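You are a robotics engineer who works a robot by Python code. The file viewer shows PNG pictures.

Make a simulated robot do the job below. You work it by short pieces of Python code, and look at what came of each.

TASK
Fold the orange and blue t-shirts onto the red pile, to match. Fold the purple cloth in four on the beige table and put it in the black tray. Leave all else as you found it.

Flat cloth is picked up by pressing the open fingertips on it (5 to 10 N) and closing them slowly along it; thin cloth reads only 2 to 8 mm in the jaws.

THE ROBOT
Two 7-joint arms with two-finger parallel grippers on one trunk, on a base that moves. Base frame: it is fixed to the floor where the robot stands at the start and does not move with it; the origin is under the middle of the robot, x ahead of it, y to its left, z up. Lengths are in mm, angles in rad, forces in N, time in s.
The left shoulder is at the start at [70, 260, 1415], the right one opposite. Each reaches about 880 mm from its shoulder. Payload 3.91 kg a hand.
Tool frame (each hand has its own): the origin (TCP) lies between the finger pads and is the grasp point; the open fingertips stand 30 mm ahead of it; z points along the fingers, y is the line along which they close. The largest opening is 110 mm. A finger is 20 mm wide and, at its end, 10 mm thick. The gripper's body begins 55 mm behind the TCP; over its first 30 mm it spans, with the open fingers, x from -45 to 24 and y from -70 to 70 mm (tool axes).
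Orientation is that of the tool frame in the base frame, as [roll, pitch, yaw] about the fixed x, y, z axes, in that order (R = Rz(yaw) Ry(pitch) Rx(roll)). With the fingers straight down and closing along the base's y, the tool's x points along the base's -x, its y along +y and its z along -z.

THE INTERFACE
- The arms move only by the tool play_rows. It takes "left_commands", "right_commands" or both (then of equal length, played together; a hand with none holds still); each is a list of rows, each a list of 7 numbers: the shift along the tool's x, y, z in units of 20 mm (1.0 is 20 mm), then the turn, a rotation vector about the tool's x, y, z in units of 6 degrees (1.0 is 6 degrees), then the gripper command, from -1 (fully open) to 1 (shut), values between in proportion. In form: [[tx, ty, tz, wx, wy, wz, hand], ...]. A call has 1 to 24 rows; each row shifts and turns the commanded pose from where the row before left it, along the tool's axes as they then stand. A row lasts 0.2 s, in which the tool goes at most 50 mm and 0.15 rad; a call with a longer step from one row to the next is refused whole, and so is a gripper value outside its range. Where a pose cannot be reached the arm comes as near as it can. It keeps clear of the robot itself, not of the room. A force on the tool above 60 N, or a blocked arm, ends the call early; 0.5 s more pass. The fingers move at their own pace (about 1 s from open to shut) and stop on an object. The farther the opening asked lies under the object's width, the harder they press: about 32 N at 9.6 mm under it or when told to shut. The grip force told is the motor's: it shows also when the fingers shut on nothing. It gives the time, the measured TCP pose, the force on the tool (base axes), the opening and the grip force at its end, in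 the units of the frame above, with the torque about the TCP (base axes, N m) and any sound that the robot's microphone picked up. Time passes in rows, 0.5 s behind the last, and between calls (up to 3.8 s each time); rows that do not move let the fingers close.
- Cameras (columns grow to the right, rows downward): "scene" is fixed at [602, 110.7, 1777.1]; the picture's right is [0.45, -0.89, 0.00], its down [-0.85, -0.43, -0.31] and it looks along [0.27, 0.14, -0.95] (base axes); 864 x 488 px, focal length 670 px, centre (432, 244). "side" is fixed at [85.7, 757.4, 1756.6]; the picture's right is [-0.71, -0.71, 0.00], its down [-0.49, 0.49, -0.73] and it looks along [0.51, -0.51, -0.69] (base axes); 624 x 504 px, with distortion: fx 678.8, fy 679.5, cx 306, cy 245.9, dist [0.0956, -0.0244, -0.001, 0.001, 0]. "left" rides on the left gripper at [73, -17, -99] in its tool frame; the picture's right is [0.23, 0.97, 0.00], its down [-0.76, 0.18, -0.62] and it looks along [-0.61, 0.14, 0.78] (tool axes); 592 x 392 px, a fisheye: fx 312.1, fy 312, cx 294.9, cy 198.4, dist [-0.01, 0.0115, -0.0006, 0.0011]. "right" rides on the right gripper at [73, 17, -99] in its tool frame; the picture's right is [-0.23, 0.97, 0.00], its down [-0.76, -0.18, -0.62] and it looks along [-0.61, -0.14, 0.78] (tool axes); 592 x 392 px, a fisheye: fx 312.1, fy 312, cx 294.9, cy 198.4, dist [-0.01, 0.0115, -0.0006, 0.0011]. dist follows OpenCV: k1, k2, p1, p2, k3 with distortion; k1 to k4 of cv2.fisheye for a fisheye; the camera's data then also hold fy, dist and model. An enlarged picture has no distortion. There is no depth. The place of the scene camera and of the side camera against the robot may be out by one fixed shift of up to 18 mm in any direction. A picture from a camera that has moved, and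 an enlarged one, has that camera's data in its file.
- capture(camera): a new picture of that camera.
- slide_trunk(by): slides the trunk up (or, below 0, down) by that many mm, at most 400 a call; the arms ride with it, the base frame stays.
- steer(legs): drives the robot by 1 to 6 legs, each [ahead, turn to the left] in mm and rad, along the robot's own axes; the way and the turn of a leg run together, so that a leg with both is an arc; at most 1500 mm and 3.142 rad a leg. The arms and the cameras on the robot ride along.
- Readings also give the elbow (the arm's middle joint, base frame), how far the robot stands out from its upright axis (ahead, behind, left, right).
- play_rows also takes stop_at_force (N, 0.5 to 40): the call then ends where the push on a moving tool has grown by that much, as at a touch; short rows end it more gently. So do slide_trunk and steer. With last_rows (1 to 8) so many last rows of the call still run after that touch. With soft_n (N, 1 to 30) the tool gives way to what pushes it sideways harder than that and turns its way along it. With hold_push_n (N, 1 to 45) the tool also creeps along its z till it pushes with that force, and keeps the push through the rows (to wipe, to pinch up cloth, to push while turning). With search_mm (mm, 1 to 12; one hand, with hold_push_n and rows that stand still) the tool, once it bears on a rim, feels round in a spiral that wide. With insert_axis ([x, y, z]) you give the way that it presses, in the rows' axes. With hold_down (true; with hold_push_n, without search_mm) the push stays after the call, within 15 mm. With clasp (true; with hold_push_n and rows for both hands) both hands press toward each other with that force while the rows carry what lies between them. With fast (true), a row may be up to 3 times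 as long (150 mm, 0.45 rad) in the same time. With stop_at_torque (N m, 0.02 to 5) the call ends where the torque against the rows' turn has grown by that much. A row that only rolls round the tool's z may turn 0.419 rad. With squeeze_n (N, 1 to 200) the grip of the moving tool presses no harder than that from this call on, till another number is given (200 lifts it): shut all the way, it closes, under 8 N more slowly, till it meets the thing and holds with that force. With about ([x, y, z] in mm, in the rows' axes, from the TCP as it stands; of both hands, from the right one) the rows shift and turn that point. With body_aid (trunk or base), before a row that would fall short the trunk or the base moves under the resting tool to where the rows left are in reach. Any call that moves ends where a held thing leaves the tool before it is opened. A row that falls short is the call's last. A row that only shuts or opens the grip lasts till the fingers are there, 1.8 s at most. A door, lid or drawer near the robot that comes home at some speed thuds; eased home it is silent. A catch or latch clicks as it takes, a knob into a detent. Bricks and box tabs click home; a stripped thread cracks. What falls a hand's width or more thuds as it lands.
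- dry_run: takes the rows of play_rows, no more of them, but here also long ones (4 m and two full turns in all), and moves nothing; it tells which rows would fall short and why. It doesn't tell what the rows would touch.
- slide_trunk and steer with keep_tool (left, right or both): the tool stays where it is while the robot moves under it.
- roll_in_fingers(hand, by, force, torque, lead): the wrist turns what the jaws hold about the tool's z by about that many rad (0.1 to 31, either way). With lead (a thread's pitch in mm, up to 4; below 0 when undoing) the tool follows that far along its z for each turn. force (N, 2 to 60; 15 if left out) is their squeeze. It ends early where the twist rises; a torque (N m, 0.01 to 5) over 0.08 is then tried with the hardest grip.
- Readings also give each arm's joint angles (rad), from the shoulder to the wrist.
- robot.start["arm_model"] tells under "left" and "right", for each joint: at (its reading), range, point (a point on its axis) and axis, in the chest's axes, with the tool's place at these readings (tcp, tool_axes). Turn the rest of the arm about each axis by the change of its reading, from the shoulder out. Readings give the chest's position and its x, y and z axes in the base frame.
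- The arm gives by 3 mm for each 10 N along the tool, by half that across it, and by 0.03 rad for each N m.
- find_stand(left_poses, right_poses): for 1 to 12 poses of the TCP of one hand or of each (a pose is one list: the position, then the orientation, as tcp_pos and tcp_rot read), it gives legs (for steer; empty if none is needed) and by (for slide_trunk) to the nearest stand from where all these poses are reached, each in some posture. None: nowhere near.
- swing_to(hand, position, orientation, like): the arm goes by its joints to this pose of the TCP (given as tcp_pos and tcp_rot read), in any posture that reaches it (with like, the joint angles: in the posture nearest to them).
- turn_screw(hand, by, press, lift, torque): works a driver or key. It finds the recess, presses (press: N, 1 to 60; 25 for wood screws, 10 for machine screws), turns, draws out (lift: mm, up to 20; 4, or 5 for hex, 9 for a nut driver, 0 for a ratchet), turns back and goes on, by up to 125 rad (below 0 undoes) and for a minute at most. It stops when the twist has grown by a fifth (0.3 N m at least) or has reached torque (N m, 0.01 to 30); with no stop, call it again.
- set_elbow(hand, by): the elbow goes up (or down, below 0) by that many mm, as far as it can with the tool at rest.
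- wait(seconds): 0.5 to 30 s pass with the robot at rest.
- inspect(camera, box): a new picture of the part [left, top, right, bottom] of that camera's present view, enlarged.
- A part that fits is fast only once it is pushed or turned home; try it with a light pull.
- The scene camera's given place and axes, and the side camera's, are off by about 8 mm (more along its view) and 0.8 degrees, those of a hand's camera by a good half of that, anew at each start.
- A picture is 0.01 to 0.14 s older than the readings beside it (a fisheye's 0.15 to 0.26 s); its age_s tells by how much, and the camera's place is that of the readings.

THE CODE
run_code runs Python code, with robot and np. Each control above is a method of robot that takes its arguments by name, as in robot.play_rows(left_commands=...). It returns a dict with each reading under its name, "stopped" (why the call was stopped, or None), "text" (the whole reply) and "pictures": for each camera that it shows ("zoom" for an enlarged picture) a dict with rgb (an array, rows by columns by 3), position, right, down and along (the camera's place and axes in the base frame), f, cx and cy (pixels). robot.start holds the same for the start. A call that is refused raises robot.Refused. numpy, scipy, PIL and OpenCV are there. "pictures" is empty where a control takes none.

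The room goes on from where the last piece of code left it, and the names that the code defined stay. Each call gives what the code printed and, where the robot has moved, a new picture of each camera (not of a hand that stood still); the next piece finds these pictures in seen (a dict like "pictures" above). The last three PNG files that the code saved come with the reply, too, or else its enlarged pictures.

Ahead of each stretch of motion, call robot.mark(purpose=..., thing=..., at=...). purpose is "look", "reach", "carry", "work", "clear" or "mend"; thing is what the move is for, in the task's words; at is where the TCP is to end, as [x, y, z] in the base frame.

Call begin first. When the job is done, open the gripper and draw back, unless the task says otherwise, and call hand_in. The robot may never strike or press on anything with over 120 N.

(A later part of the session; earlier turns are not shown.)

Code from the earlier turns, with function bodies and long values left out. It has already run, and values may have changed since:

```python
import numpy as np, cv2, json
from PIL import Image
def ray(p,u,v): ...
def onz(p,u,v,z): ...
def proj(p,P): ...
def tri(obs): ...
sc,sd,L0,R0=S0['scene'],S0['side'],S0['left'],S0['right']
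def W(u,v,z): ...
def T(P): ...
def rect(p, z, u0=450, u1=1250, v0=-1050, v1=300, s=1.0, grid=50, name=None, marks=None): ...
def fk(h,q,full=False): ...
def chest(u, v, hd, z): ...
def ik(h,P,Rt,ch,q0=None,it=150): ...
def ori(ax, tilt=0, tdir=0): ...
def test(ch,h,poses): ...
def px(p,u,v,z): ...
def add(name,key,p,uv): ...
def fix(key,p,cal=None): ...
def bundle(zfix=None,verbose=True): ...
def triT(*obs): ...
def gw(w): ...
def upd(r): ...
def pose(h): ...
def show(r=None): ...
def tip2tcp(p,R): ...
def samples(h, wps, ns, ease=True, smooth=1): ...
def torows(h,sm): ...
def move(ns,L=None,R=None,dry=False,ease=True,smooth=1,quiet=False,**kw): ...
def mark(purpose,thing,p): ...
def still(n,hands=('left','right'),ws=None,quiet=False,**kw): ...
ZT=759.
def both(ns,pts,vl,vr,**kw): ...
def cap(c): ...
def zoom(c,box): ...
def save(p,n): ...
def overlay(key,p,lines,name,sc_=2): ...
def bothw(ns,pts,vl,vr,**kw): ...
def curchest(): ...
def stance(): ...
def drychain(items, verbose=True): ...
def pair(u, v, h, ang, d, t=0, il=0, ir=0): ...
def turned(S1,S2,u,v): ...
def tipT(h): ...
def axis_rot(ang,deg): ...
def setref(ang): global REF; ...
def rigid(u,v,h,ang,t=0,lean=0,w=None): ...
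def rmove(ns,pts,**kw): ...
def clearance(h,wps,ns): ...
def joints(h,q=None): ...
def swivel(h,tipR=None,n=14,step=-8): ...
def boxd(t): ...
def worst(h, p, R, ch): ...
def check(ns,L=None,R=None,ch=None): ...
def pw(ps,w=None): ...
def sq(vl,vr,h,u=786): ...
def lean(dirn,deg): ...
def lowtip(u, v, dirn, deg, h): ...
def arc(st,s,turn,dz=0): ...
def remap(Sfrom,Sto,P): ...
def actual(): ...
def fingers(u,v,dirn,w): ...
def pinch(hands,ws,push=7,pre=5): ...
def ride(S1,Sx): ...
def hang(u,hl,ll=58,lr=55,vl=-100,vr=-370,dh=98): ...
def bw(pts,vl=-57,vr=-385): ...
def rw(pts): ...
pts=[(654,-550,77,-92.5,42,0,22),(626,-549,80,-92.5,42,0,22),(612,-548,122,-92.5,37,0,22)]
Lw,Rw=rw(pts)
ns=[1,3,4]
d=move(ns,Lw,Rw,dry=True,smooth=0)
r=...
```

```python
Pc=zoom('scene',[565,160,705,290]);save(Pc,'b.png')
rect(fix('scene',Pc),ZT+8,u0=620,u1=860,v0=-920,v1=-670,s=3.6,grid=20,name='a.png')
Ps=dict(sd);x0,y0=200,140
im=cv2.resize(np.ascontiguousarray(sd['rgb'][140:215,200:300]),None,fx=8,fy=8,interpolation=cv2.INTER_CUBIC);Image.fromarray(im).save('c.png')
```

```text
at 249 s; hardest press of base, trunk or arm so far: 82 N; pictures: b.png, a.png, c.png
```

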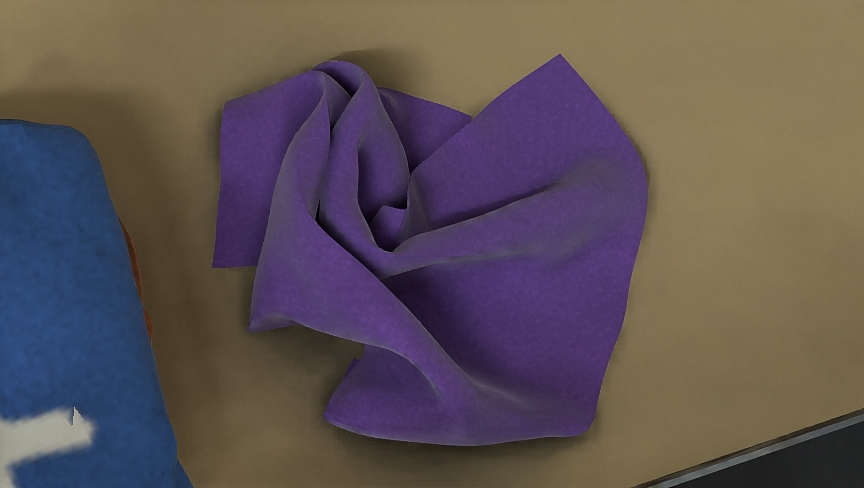

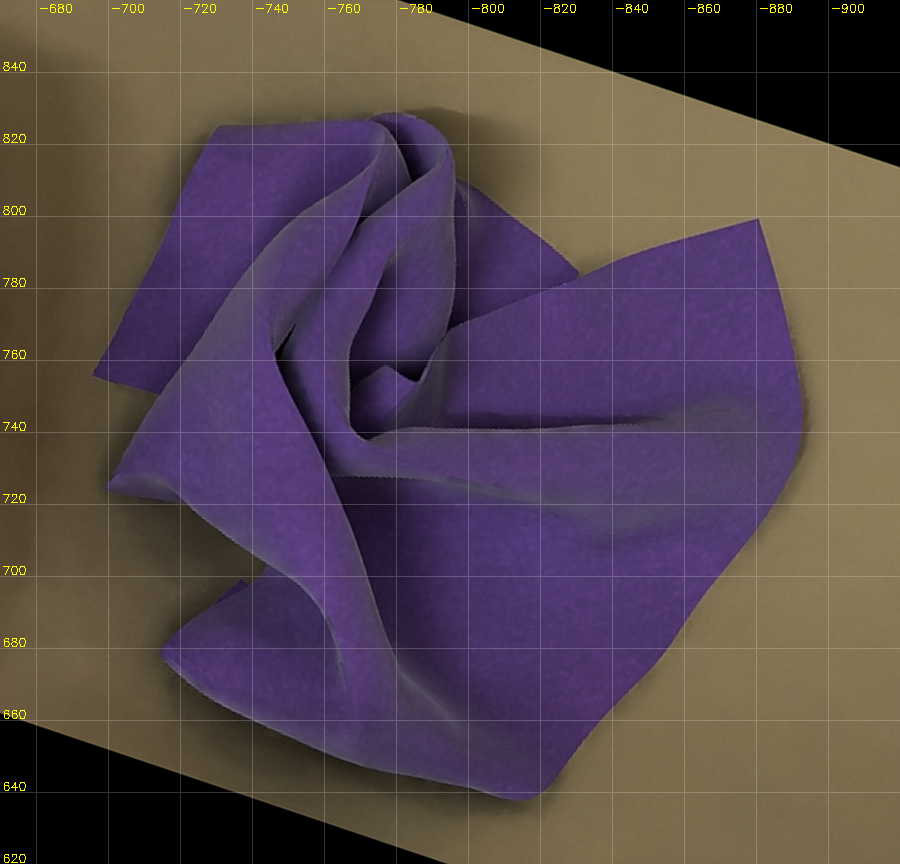

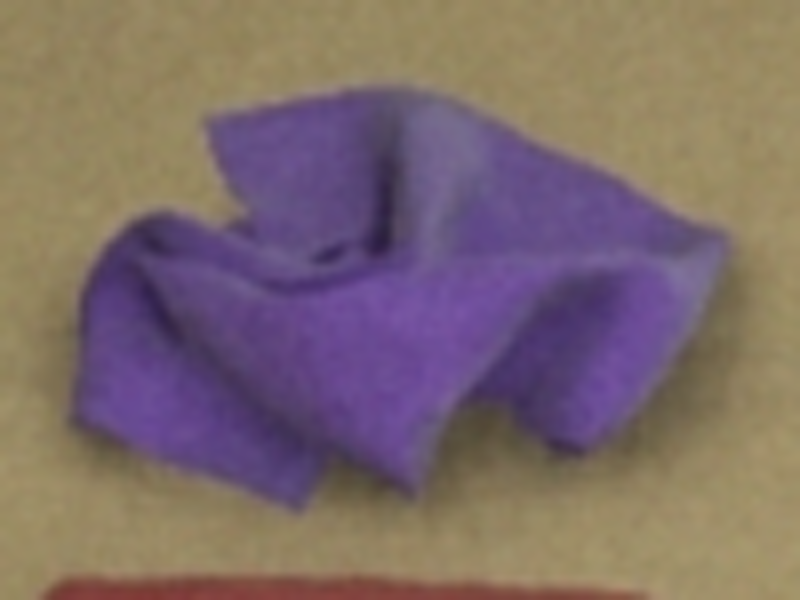

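```python
S1=stance()
def sq(vl,vr,h,ul=790,ur=783,t=10):
    Lp,Rp=pair(786,-547,h,-90,100,t,20,0)
    return ((ul,vl,ZT+h),Lp[1]),((ur,vr,ZT+h),Rp[1])
Cp=((773,-713,ZT+4),ori(-90))
for s_,tn,dz in [(70,8,-70),(90,10,-60),(100,12,-40),(110,14,-20),(120,10,0),(90,16,-40),(60,16,-80),(130,16,0)]:
    S2=arc(S1,s_,tn,dz);ch=chest(*S2)
    ps=[(S2,*sq(-425,-676,125)),(S2,*sq(-425,-676,45)),(S2,*sq(-474,-622,45)),(S2,sq(-380,-676,125)[0],((773,-713,ZT+60),ori(-90))),(S2,None,Cp),(S2,None,((800,-690,ZT+250),ori(-90,25,0)))]
    print([float(x) for x in S2],drychain(ps,False)['text'][:70],[worst('right',tip2tcp(*p[2]),p[2][1],ch)[:2] for p in ps],worst('left',tip2tcp(*ps[0][1]),ps[0][1][1],ch)[:2])
```

```text
[307.6, -247.0, -27.4, 1354.2] every row is in reach [(-32, 43), (-11, 53), (0, 87), (-1, 49), (31, 57), (-54, 37)] (45, 50)
[325.4, -256.1, -25.4, 1364.2] every row is in reach [(-45, 43), (-32, 53), (-18, 87), (-24, 49), (0, 57), (-68, 37)] (39, 50)
[334.9, -259.6, -23.4, 1384.2] every row is in reach [(-49, 43), (-34, 53), (-18, 87), (-29, 49), (-1, 57), (-67, 37)] (46, 50)
[344.4, -262.8, -21.4, 1404.2] every row is in reach [(-51, 43), (-34, 53), (-18, 87), (-30, 49), (0, 57), (-59, 37)] (53, 50)
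[351.3, -271.2, -25.4, 1424.2] every row is in reach [(-36, 43), (-18, 53), (-3, 87), (-11, 49), (29, 57), (-44, 37)] (44, 50)
[327.5, -251.9, -19.4, 1384.2] every row is in reach [(-49, 43), (-36, 53), (-20, 87), (-32, 49), (-6, 57), (-68, 37)] (68, 50)
[301.0, -238.1, -19.4, 1344.2] every row is in reach [(-51, 43), (-34, 53), (-23, 87), (-29, 49), (-9, 57), (-62, 37)] (78, 50)
[362.9, -270.2, -19.4, 1424.2] every row is in reach [(-51, 43), (-41, 53), (-23, 87), (-33, 49), (-5, 57), (-52, 37)] (54, 50)
at 249 s; hardest press of base, trunk or arm so far: 82 N; pictures: scene, side
```

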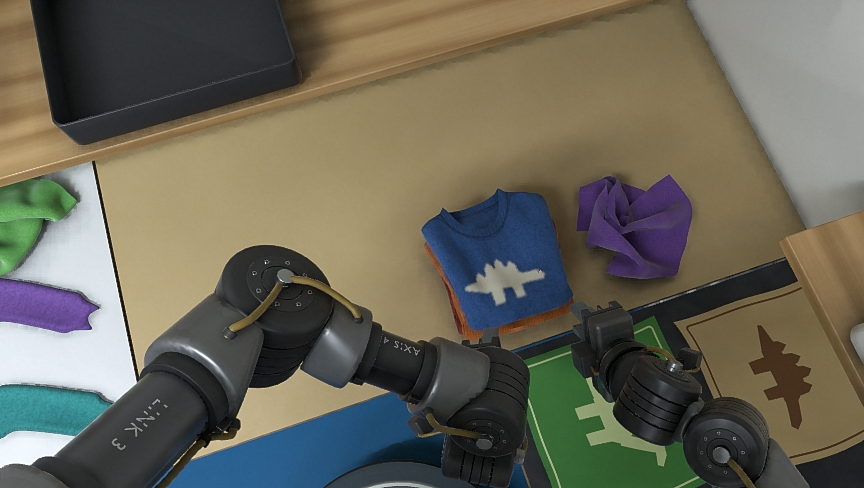

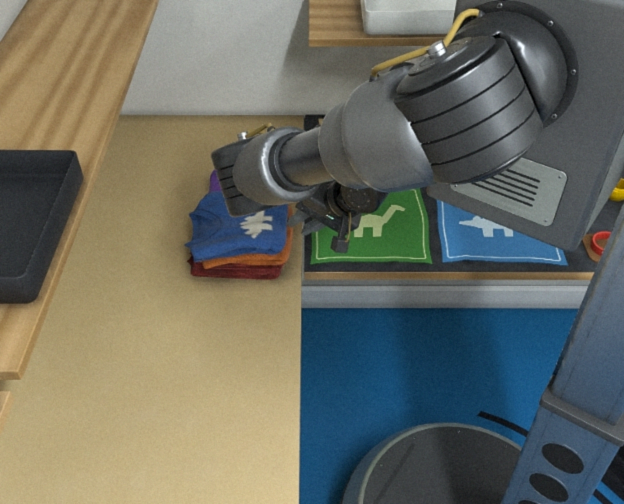

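```python
for s_,tn,dz in [(0,10,-150),(0,14,-130),(0,18,-120),(25,12,-120),(0,22,-110),(0,6,-190)]:
    S2=arc(S1,s_,tn,dz);ch=chest(*S2);S3=arc(S1,s_,tn,4)
    ps=[(S2,*sq(-425,-676,125)),(S2,*sq(-425,-676,45)),(S2,*sq(-474,-622,45)),(S2,sq(-380,-676,125)[0],((773,-713,ZT+60),ori(-90))),(S2,None,Cp),(S3,None,((790,-690,ZT+300),ori(-90,25,0))),(S3,None,((810,-650,ZT+450),ori(-90,50,0))),(S3,None,((820,-620,ZT+570),ori(-90,70,0)))]
    print([float(x) for x in S2],drychain(ps,False)['text'][:70],[worst('right',tip2tcp(*p[2]),p[2][1],chest(*p[0]))[:2] for p in ps],worst('left',tip2tcp(*ps[0][1]),ps[0][1][1],ch)[:2])
```

```text
[247.9, -210.6, -25.4, 1274.2] every row is in reach [(-10, 43), (6, 53), (15, 87), (28, 53), (74, 63), (29, 68), (19, 145), (29, 191)] (88, 63)
[247.9, -210.6, -21.4, 1294.2] every row is in reach [(-16, 43), (-2, 53), (8, 87), (16, 53), (51, 63), (18, 68), (11, 145), (21, 191)] (108, 63)
[247.9, -210.6, -17.4, 1304.2] every row is in reach [(-23, 43), (-12, 53), (-1, 87), (3, 53), (29, 57), (9, 68), (3, 145), (14, 191)] (128, 63)
[269.6, -222.9, -23.4, 1304.2] every row is in reach [(-27, 43), (-15, 53), (-4, 87), (0, 53), (27, 63), (5, 68), (0, 145), (10, 191)] (81, 63)
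[247.9, -210.6, -13.399999999999999, 1314.2] every row is in reach [(-30, 43), (-19, 53), (-9, 87), (-6, 53), (15, 57), (3, 68), (-3, 145), (8, 191)] (148, 63)
[247.9, -210.6, -29.4, 1234.2] every row is in reach [(-7, 43), (6, 53), (16, 87), (34, 53), (81, 63), (42, 68), (29, 145), (38, 191)] (65, 63)
at 249 s; hardest press of base, trunk or arm so far: 82 N; pictures: scene, side
```

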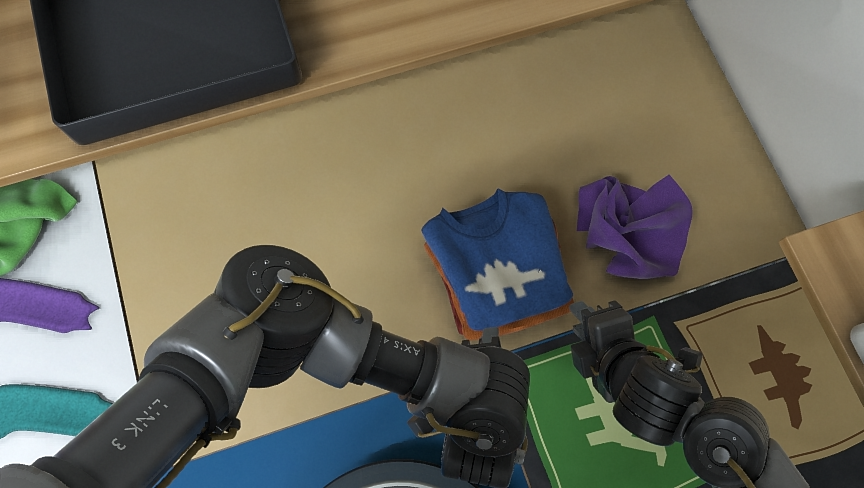

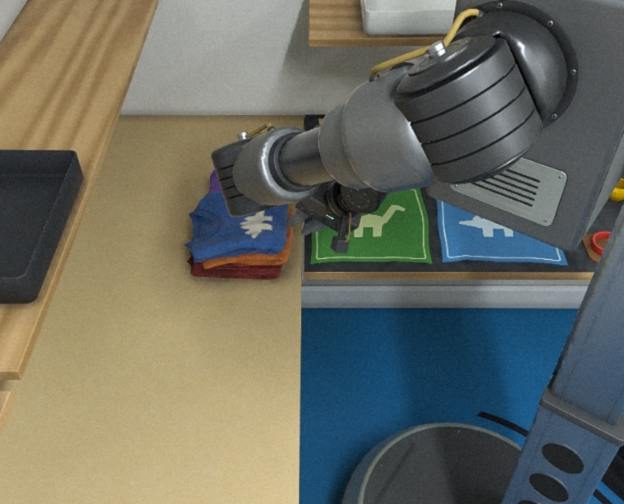

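```python
mark('work','blue t-shirt',(778,-622,ZT+75))
r=upd(robot.steer(legs=[[0,np.deg2rad(10)]]));print(r['stopped'],[float(x) for x in stance()]);actual()
Lw,Rw=pw([pair(735,-520,170,-90,170,24,20,0),sq(-426,-675,180)],28)
ns=[5,5];check(ns,Lw,Rw);d=move(ns,Lw,Rw,dry=True)
if 'every row' in d['text']:
    r=move(ns,Lw,Rw);actual()
    S1=stance()
    for dz in(-45,-90,-135): print(ride(S1,arc(S1,0,0,dz)))
```

```text
None [246.5, -212.3, -25.4, 1424.2]
{'left': [('elb', 276, 'tray'), ('j5', 371, 'shelf'), ('j6', 416, 'shelf')], 'right': [('elb', 101, 'shelf2'), ('j5', 173, 'shelf2'), ('j6', 228, 'shelf2')]}
left worst-case elbow 135 (row 10 ) j5 66 (row 9 ) hand 100 (row 10 ) body over table 146
right worst-case elbow -2 (row 1 ) j5 43 (row 8 ) hand 102 (row 6 ) body over table 156
left max step 23.2 0.062
right max step 24.6 0.06
every row is in reach
t 253.1 stopped None
  left tcp [ 786.2 -414.6  967. ] tip [ 791.  -425.1  939.3] z [ 0.16 -0.35 -0.92] x [ 0.06  0.94 -0.34] F [-0.5  0.2  0.1] w 28.3 gf 0.1 q [1.27, 0.23, -1.85, 1.4, -0.8, -0.39, 1.46] elb [ 769. -107. 1307.]
  right tcp [ 779.3 -673.2  968.8] tip [ 784.5 -673.3  939.2] z [ 0.17 -0.   -0.99] x [ 0. -1.  0.] F [-0.7 -0.3  1.1] w 27.9 gf 0.0 q [1.06, 0.14, -0.76, 0.53, -1.15, -0.77, -0.53] elb [ 492. -651. 1259.]
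   ["left joints allow a turn about the tool's z of: [4.887, -3.142]", "right joints allow a turn about the tool's z of: [6.283, -3.665]", 'hardest press of base, trunk or arm so far: 82 N', 'stops so far: 2']
{'left': [('elb', 227, 'tray'), ('j5', 176, 'tray'), ('j6', 183, 'tray')], 'right': [('elb', 184, 'tray2'), ('j5', 166, 'shelf2'), ('j6', 194, 'shelf2')]}
[([200, 167, 180], [791.0, -425.0, 894.0], [774.0, -312.0, 988.0]), ([164, 142, 187], [784.0, -673.0, 894.0], [762.0, -746.0, 1021.0])]
[([180, 164, 183], [791.0, -425.0, 849.0], [774.0, -312.0, 943.0]), ([150, 131, 187], [784.0, -673.0, 849.0], [762.0, -746.0, 976.0])]
[([170, 163, 196], [791.0, -425.0, 804.0], [774.0, -312.0, 898.0]), ([136, 131, 196], [784.0, -673.0, 804.0], [762.0, -746.0, 931.0])]
at 253 s; hardest press of base, trunk or arm so far: 82 N; pictures: scene, right, left, side
```

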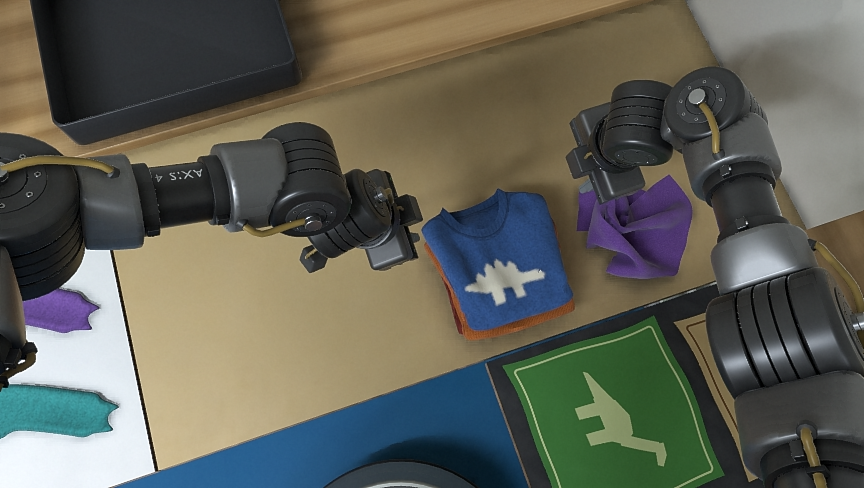

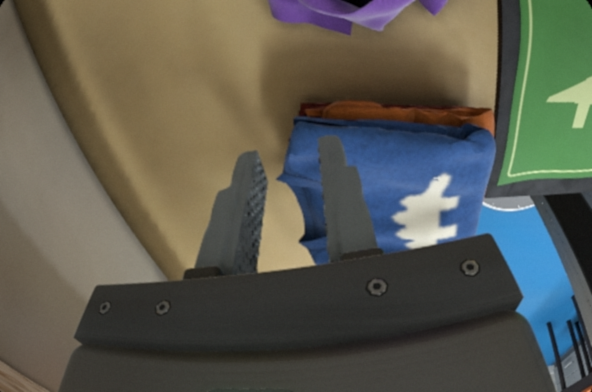

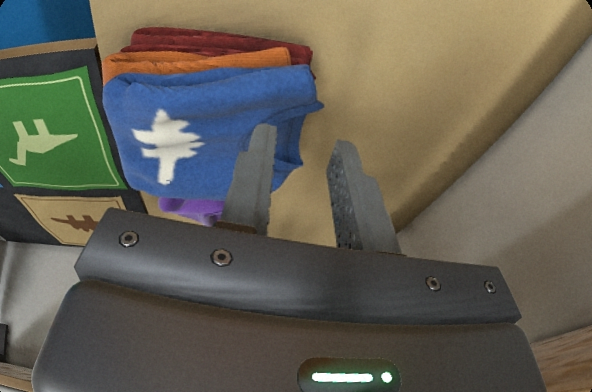

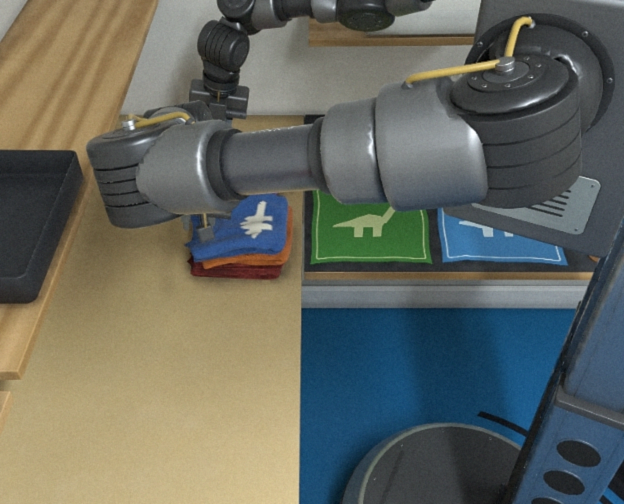

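```python
show()
print(stance())
for c in ['scene','side']:
    p=cap(c); save(p,c+'_now.png')
```

```text
t 253.1 stopped None
  left tcp [ 786.2 -414.6  967. ] tip [ 791.  -425.1  939.3] z [ 0.16 -0.35 -0.92] x [ 0.06  0.94 -0.34] F [-0.5  0.2  0.1] w 28.3 gf 0.1 q [1.27, 0.23, -1.85, 1.4, -0.8, -0.39, 1.46] elb [ 769. -107. 1307.]
  right tcp [ 779.3 -673.2  968.8] tip [ 784.5 -673.3  939.2] z [ 0.17 -0.   -0.99] x [ 0. -1.  0.] F [-0.7 -0.3  1.1] w 27.9 gf 0.0 q [1.06, 0.14, -0.76, 0.53, -1.15, -0.77, -0.53] elb [ 492. -651. 1259.]
   ["left joints allow a turn about the tool's z of: [4.887, -3.142]", "right joints allow a turn about the tool's z of: [6.283, -3.665]", 'hardest press of base, trunk or arm so far: 82 N', 'stops so far: 2']
(np.float64(248.3), np.float64(-210.2), np.float64(-25.4), np.float64(1425.1))
at 253 s; hardest press of base, trunk or arm so far: 82 N; pictures: scene_now.png, side_now.png
```

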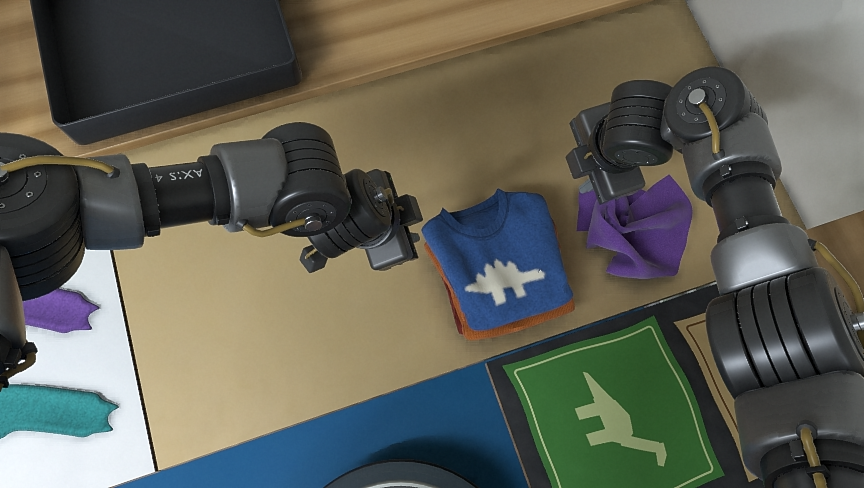

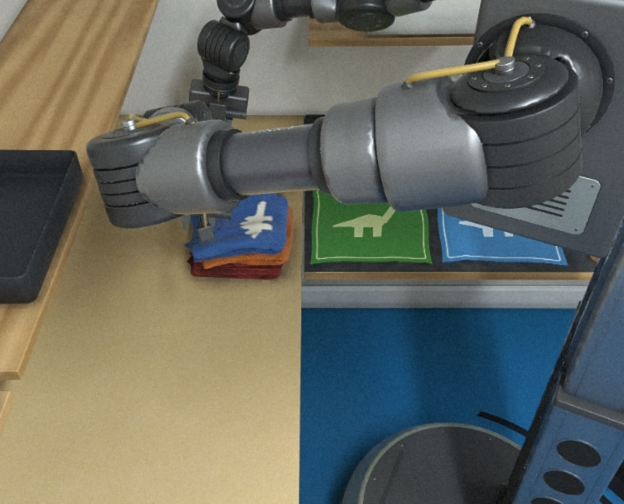

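```python
z=zoom('scene',[400,170,620,350]); save(z,'z1.png')
z2=zoom('side',[170,180,320,290]); save(z2,'z2.png')
p=cap('scene')
rect(fix('scene',p),830,560,920,-760,-380,2.5,50,'rect.png')
```

```text
at 253 s; hardest press of base, trunk or arm so far: 82 N; pictures: z1.png, z2.png, rect.png
```

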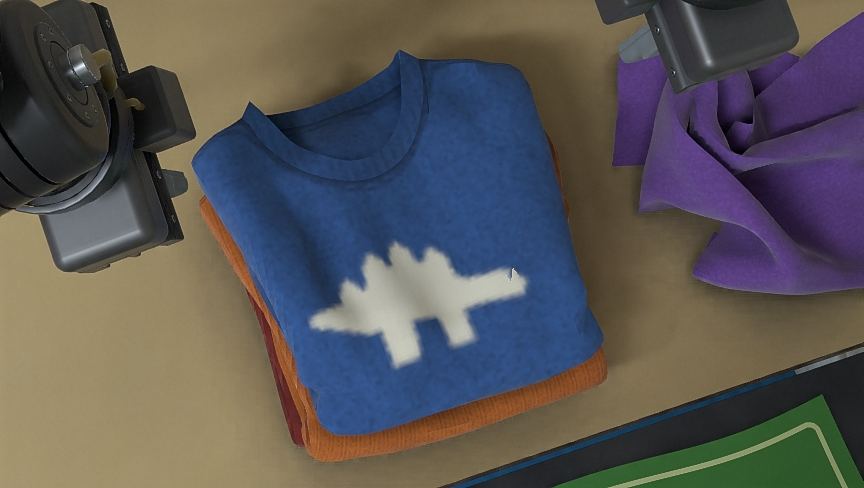

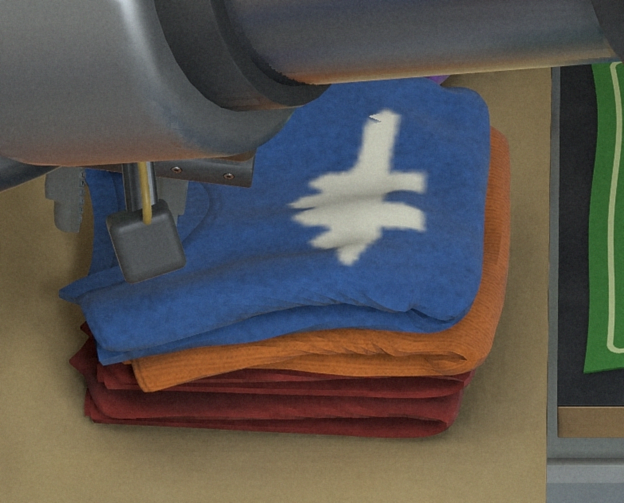

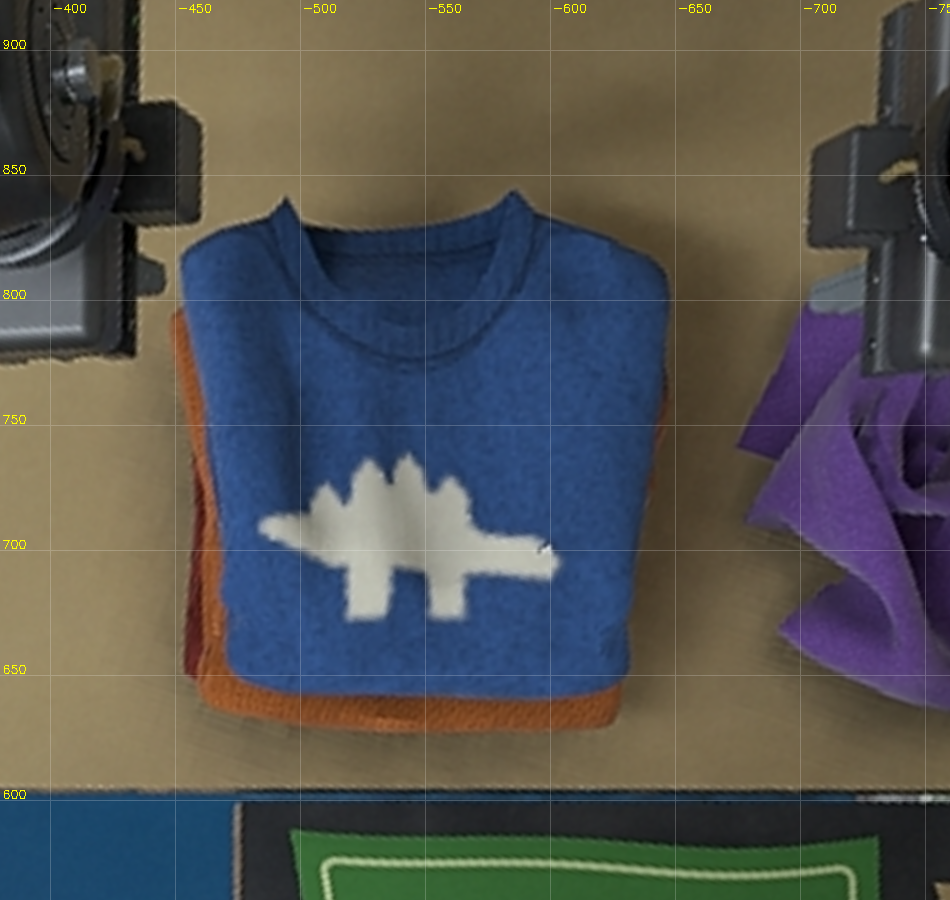

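```python
mark('work','orange and blue t-shirts',(787,-548,ZT+45))
r=upd(robot.slide_trunk(by=-135)); show(r)
Lw,Rw=pw([sq(-474,-622,45)],28)
check(7,Lw,Rw); move(7,Lw,Rw,dry=True)
```

```text
t 255.2 stopped None
  left tcp [ 785.7 -414.6  832.3] tip [ 790.7 -425.1  804.6] z [ 0.16 -0.35 -0.92] x [ 0.06  0.94 -0.34] F [-0.4  0.4  0.5] w 28.3 gf 0.1 q [1.27, 0.23, -1.85, 1.4, -0.8, -0.39, 1.46] elb [ 769. -106. 1171.]
  right tcp [ 778.5 -674.4  834.9] tip [ 783.7 -674.5  805.4] z [ 0.17 -0.   -0.98] x [ 0. -1.  0.] F [-0.7 -0.3  1. ] w 27.9 gf 0.1 q [1.06, 0.14, -0.76, 0.54, -1.16, -0.78, -0.53] elb [ 491. -651. 1123.]
   ['hardest press of base, trunk or arm so far: 82 N', 'stops so far: 2']
left worst-case elbow 97 (row 1 ) j5 60 (row 3 ) hand 131 (row 1 ) body over table 103
right worst-case elbow 16 (row 1 ) j5 56 (row 1 ) hand 132 (row 1 ) body over table 117
left max step 8.8 0.001
right max step 9.4 0.001
every row is in reach
at 255 s; hardest press of base, trunk or arm so far: 82 N; pictures: scene, right, left, side
```

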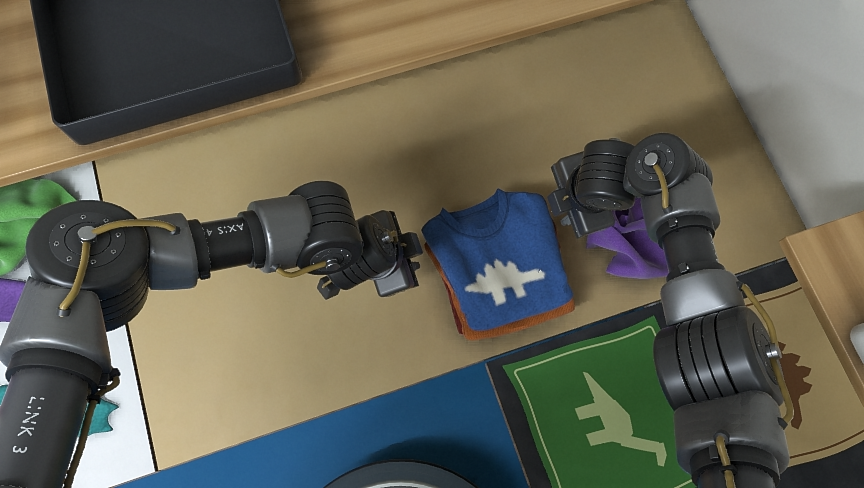

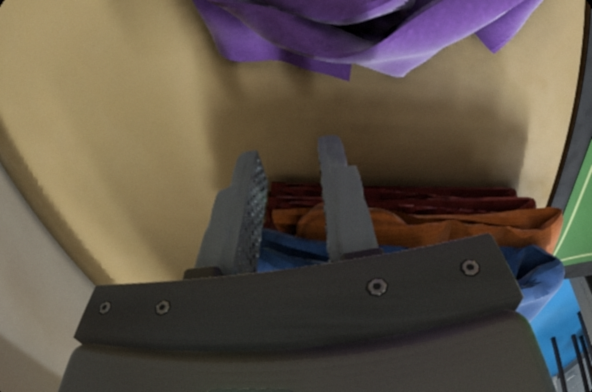

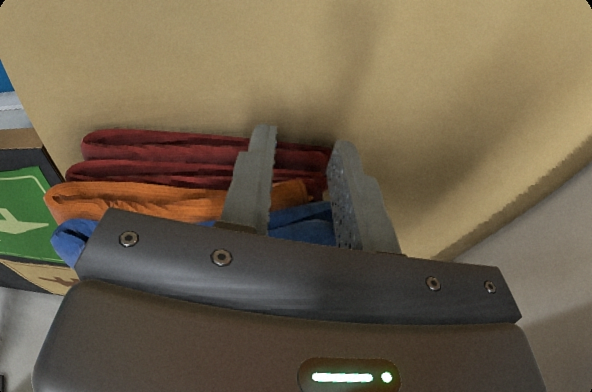

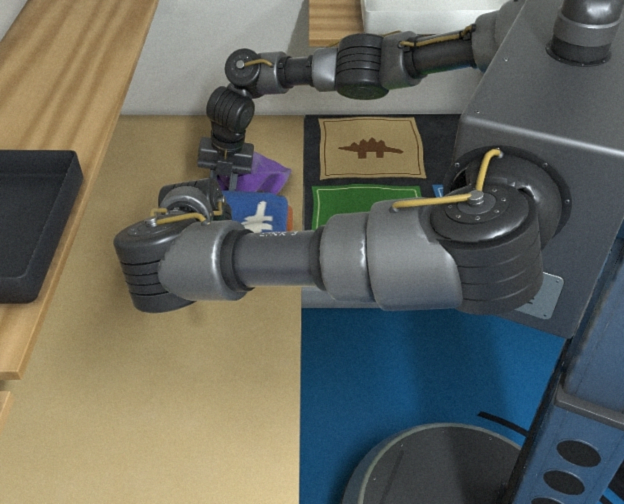

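```python
Lw,Rw=pw([sq(-472,-626,45)],28)
r=move(7,Lw,Rw)
z=zoom('scene',[400,170,620,350]); save(z,'z1.png')
```

```text
t 257.2 stopped None
  left tcp [ 784.7 -461.9  832. ] tip [ 789.6 -472.   804.2] z [ 0.16 -0.34 -0.93] x [ 0.06  0.94 -0.33] F [-0.4  1.6  2.4] w 28.3 gf 0.1 q [1.27, 0.1, -1.83, 1.21, -0.83, -0.33, 1.44] elb [ 750. -153. 1168.]
  right tcp [ 777.7 -625.6  832.3] tip [ 783.  -625.5  802.8] z [ 0.18  0.   -0.98] x [ 0. -1. -0.] F [-0.4 -0.6  1.4] w 27.9 gf 0.0 q [1.0, 0.12, -0.75, 0.69, -1.22, -0.85, -0.37] elb [ 487. -639. 1103.]
   ["left joints allow a turn about the tool's z of: [4.887, -3.316]", "right joints allow a turn about the tool's z of: [5.76, -3.665]", 'hardest press of base, trunk or arm so far: 82 N', 'stops so far: 2']
at 257 s; hardest press of base, trunk or arm so far: 82 N; pictures: scene, right, left, side, z1.png
```

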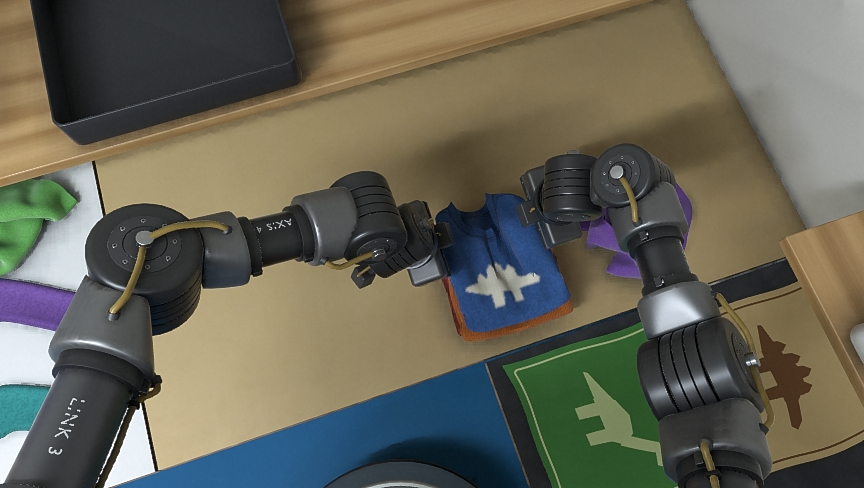

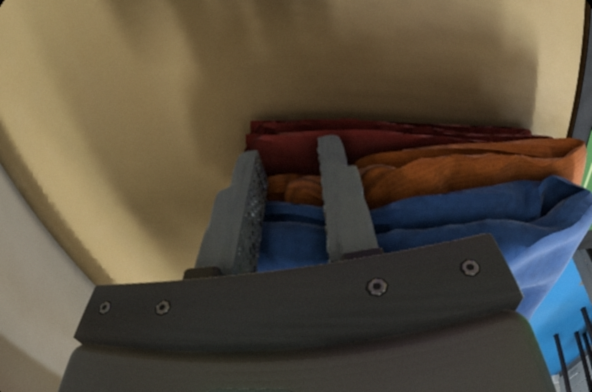

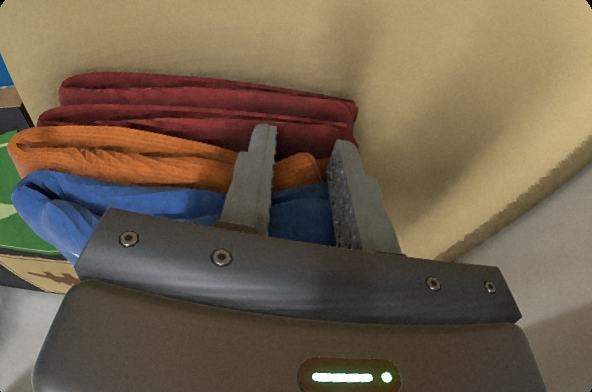

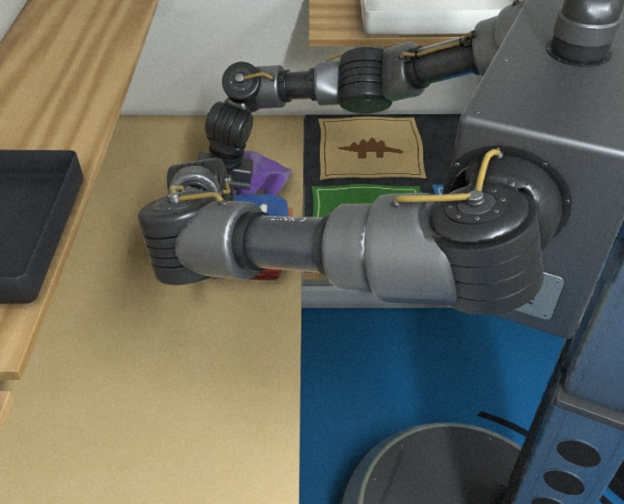

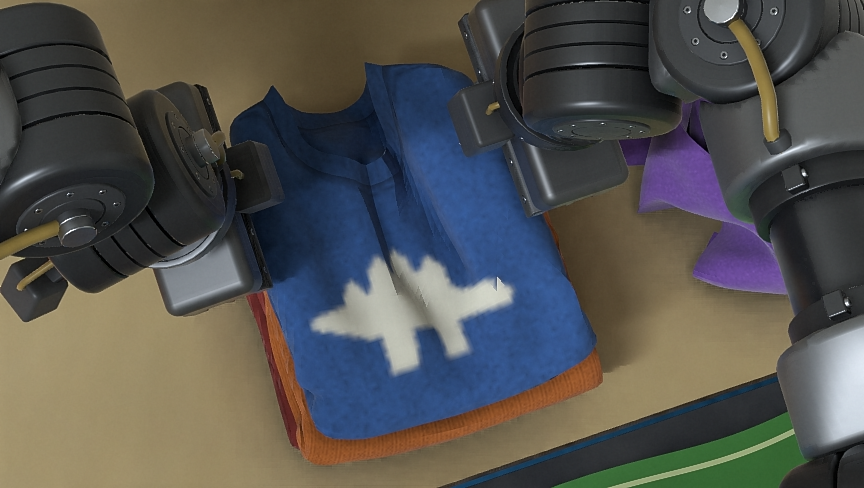

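```python
P1=sq(-436,-664,52)
Lw=[(P1[0][0],P1[0][1],28),((770,-385,ZT+150),P1[0][1],28)]
Rw=[(P1[1][0],P1[1][1],28),((773,-708,ZT+62),ori(-90),22)]
check([5,5],Lw,Rw); move([5,5],Lw,Rw,dry=True)
print(stance())
S=stance()
for dz in(-30,-50):
    drychain([(None,(Lw[1][0],Lw[1][1]),(Rw[1][0],Rw[1][1])),((S[0],S[1],S[2],S[3]+dz),None,((773,-713,ZT+2),ori(-90)))])
print(joints('right'))
```

```text
left worst-case elbow 79 (row 10 ) j5 59 (row 2 ) hand 123 (row 8 ) body over table 105
right worst-case elbow 13 (row 5 ) j5 54 (row 6 ) hand 103 (row 10 ) body over table 116
left max step 26.1 0.001
right max step 10.6 0.041
every row is in reach
(np.float64(247.8), np.float64(-210.4), np.float64(-25.4), np.float64(1289.3))
every row is in reach
every row is in reach
(array([[ 230.15042985, -410.10468818, 1289.4       ],
       [ 199.10894424, -475.40182568, 1289.3977613 ],
       [ 278.94290515, -528.29232256, 1228.31098675],
       [ 487.04112228, -638.75647257, 1103.44520444],
       [ 714.42594867, -680.45736881, 1066.16778525],
       [ 744.21410584, -626.17562261, 1019.44212077],
       [ 753.95411292, -626.08317302,  965.3115036 ]]), array([[-4.29277474e-01, -9.03172653e-01, -9.99999995e-05],
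       [-4.89367327e-01,  2.32668245e-01, -8.40467196e-01],
       [ 7.02772225e-01, -4.65508117e-01, -5.37971554e-01],
       [-4.14692225e-02, -7.81750097e-01,  6.22211451e-01],
       [-1.04449464e-01, -6.15916370e-01, -7.80856795e-01],
       [ 9.17383285e-01, -3.62855457e-01,  1.63535396e-01],
       [ 1.76406602e-01,  2.45990126e-03, -9.84314309e-01]]))
at 257 s; hardest press of base, trunk or arm so far: 82 N; pictures: scene, side
```

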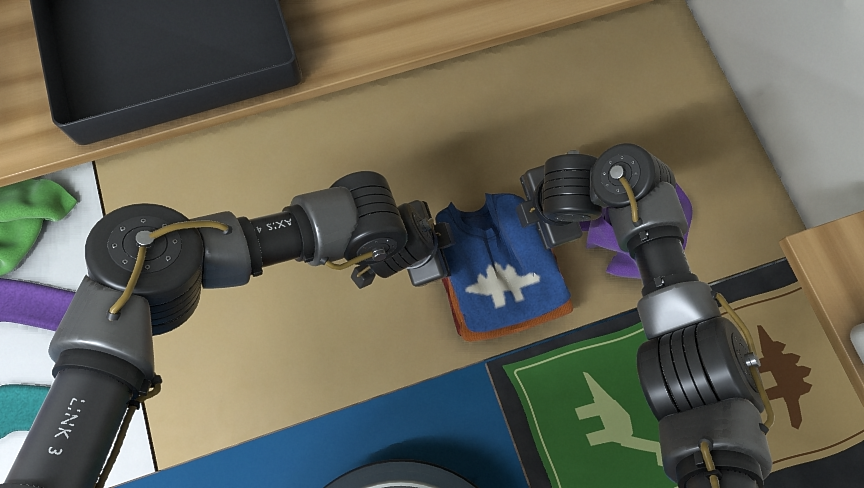

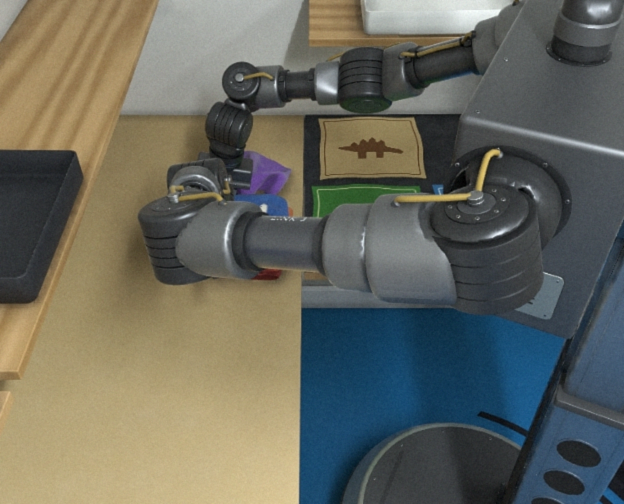

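```python
mark('clear','orange and blue t-shirts',(773,-708,ZT+92))
r=move([5,5],Lw,Rw)
z=zoom('scene',[400,170,620,350]); save(z,'z1.png')
p=cap('scene')
rect(fix('scene',p),830,560,920,-760,-380,2.5,50,'rect.png');
```

```text
t 260.0 stopped None
  left tcp [ 765.2 -375.   935.7] tip [ 770.1 -385.1  907.9] z [ 0.16 -0.34 -0.93] x [ 0.06  0.94 -0.33] F [-0.4  0.2 -0.1] w 28.3 gf 0.2 q [1.44, 0.36, -1.76, 1.77, -1.05, -0.41, 1.73] elb [ 793.  -66. 1237.]
  right tcp [ 772.8 -708.2  850.9] tip [ 772.6 -708.2  820.9] z [-0.01 -0.   -1.  ] x [ 0. -1.  0.] F [-0.6 -0.1  1.2] w 22.1 gf 0.1 q [1.19, 0.04, -0.35, 0.07, -0.82, -1.11, -1.15] elb [ 525. -634. 1175.]
   ["left joints allow a turn about the tool's z of: [5.061, -1.396]", "right joints allow a turn about the tool's z of: [4.189, -1.745]", 'hardest press of base, trunk or arm so far: 82 N', 'stops so far: 2']
at 260 s; hardest press of base, trunk or arm so far: 82 N; pictures: scene, right, left, side, z1.png, rect.png
```

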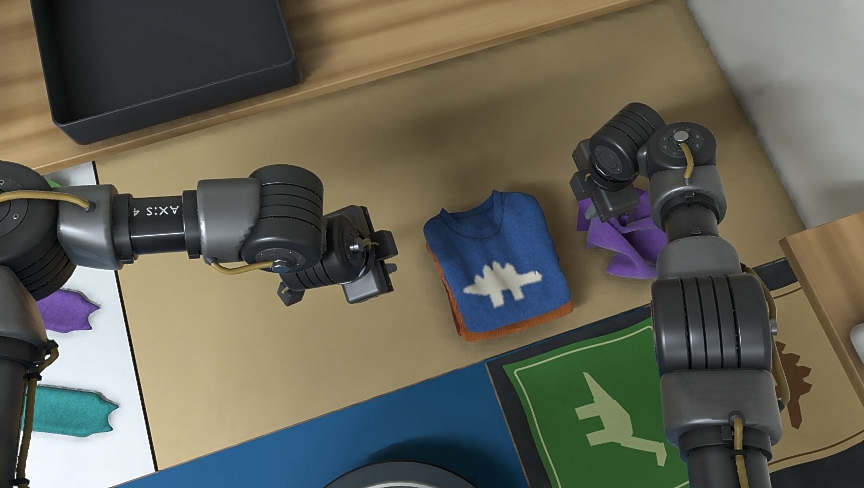

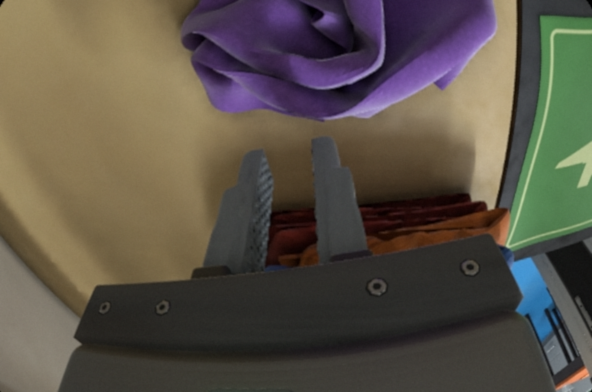

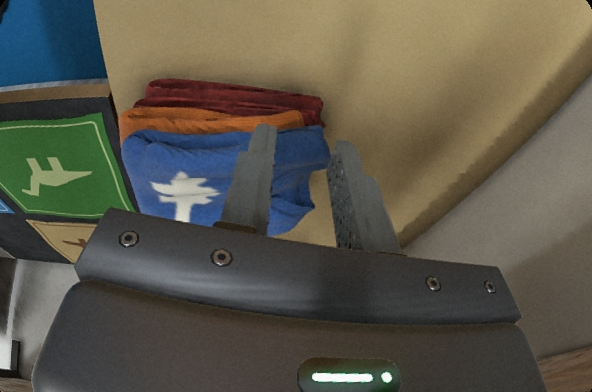

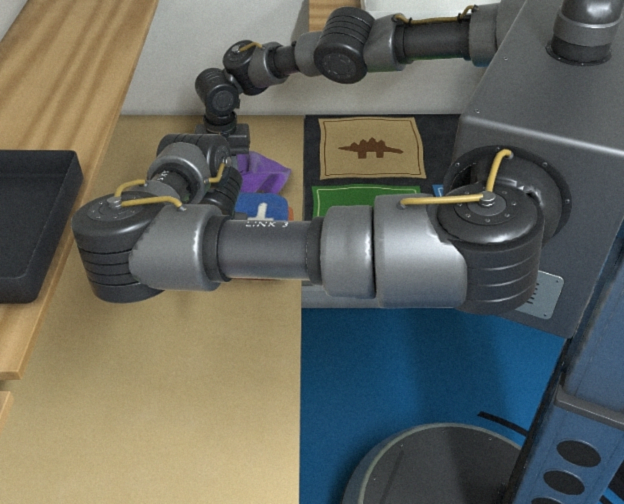

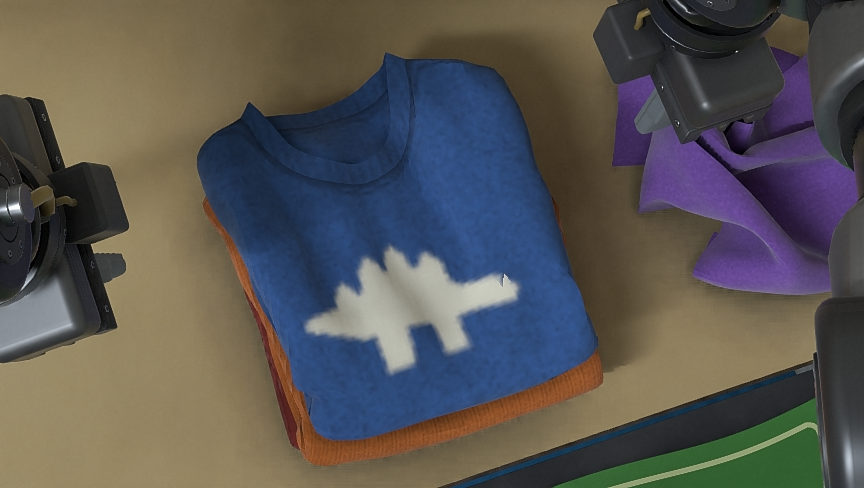

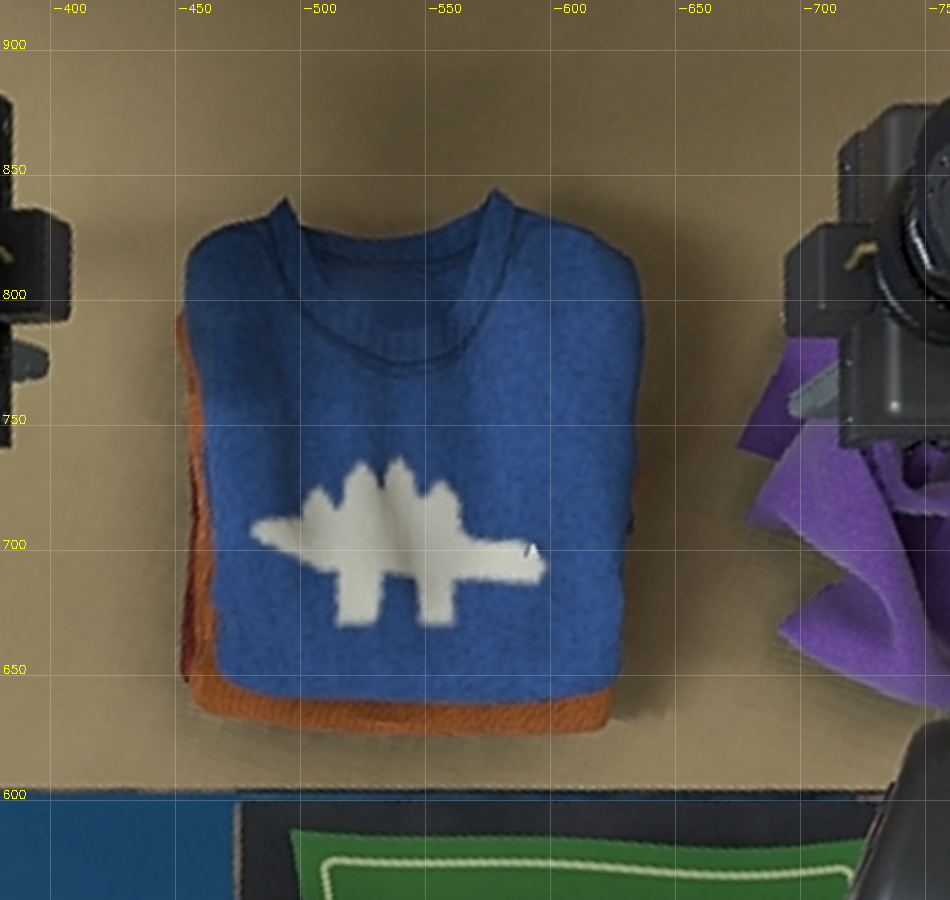

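```python
zs=zoom('scene',[560,170,680,290]); save(zs,'z1.png')
zr=zoom('right',[170,0,500,190]); save(zr,'z2.png')
print(zs['rgb'].shape,zr['rgb'].shape)
```

```text
(488, 864, 3) (592, 592, 3)
at 260 s; hardest press of base, trunk or arm so far: 82 N; pictures: z1.png, z2.png
```

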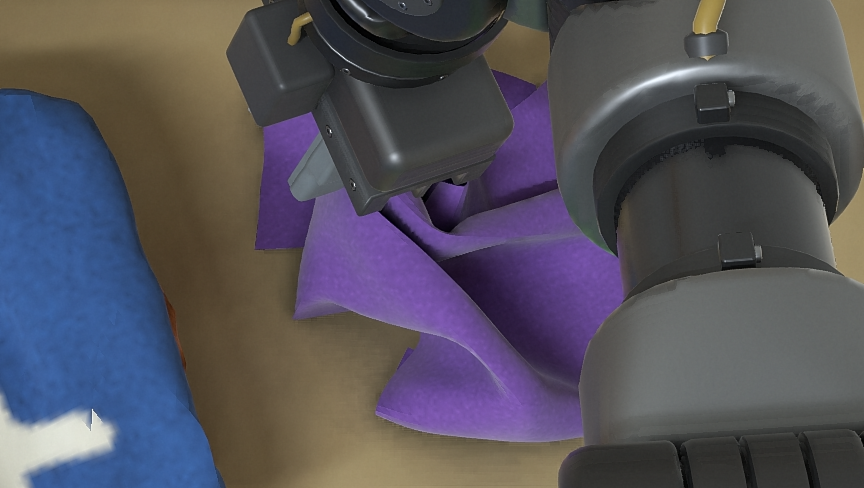

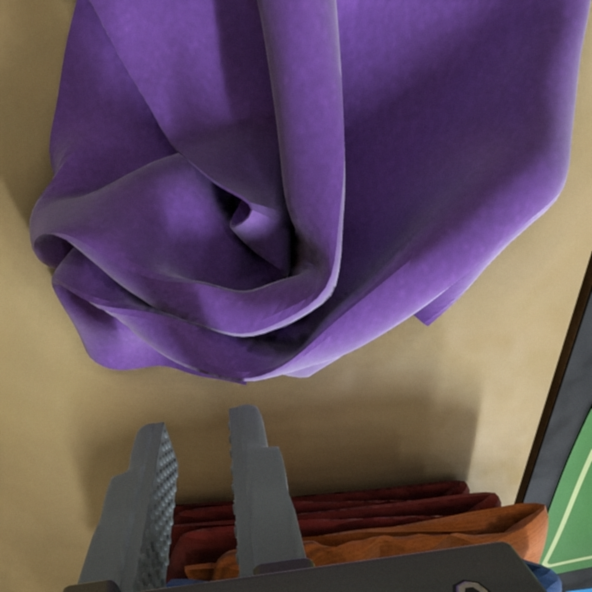

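```python
print('C2',triT(('scene',zs,255,249),('right',zr,246,383)))
print('flap',triT(('scene',zs,295,319),('right',zr,307,377)))
print('C3',triT(('scene',zs,409,349),('right',zr,428,325)))
fs=fix('scene',zs);fr=fix('right',zr)
print('edge1',[T(onz(fs,*q,761)).round() for q in[(255,249),(260,185),(263,128),(302,248)]])
print('edge1 R',[T(onz(fr,*q,761)).round() for q in[(246,383),(160,368),(105,368)]])
for zz in(770,785,800): print(zz,[T(onz(fs,*q,zz)).round() for q in[(295,319),(303,255),(316,200)]],[T(onz(fr,*q,zz)).round() for q in[(307,377),(245,380),(200,375),(160,355)]])
def foot(u,v,ax,w,z=761):
    a=np.deg2rad(ax);x=np.array([np.cos(a),np.sin(a)]);y=np.array([-x[1],x[0]]);c=np.array([u,v]);L=[]
    for s in(-1,1):
        q=[c+s*y*k+x*j for k,j in((w/2,-10),(w/2,10),(w/2+10,10),(w/2+10,-10))]
        L+=[((*q[i],z),(*q[(i+1)%4],z),(0,255,0)) for i in range(4)]
    return L
overlay('scene',zs,foot(776,-714,-115,22),'o1.png',1)
overlay('right',zr,foot(776,-714,-115,22)+foot(776,-714,-115,22,790),'o2.png',1)
```

```text
C2 (array([ 756., -697.,  765.]), [0.7, 0.7])
flap (array([ 725., -697.,  771.]), [2.4, 2.4])
C3 (array([ 691., -722.,  805.]), [0.4, 0.4])
edge1 [array([ 757., -698.,  761.]), array([ 782., -710.,  761.]), array([ 804., -721.,  761.]), array([ 752., -716.,  761.])]
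edge1 R [array([ 755., -695.,  761.]), array([ 793., -712.,  761.]), array([ 818., -718.,  761.])]
770 [array([ 723., -698.,  770.]), array([ 747., -712.,  770.]), array([ 766., -726.,  770.])] [array([ 727., -696.,  770.]), array([ 755., -701.,  770.]), array([ 775., -708.,  770.]), array([ 790., -721.,  770.])]
785 [array([ 720., -693.,  785.]), array([ 743., -706.,  785.]), array([ 762., -720.,  785.])] [array([ 730., -703.,  785.]), array([ 755., -708.,  785.]), array([ 773., -714.,  785.]), array([ 787., -726.,  785.])]
800 [array([ 717., -688.,  800.]), array([ 739., -701.,  800.]), array([ 759., -715.,  800.])] [array([ 732., -710.,  800.]), array([ 755., -715.,  800.]), array([ 771., -720.,  800.]), array([ 784., -731.,  800.])]
at 260 s; hardest press of base, trunk or arm so far: 82 N; pictures: o1.png, o2.png
```

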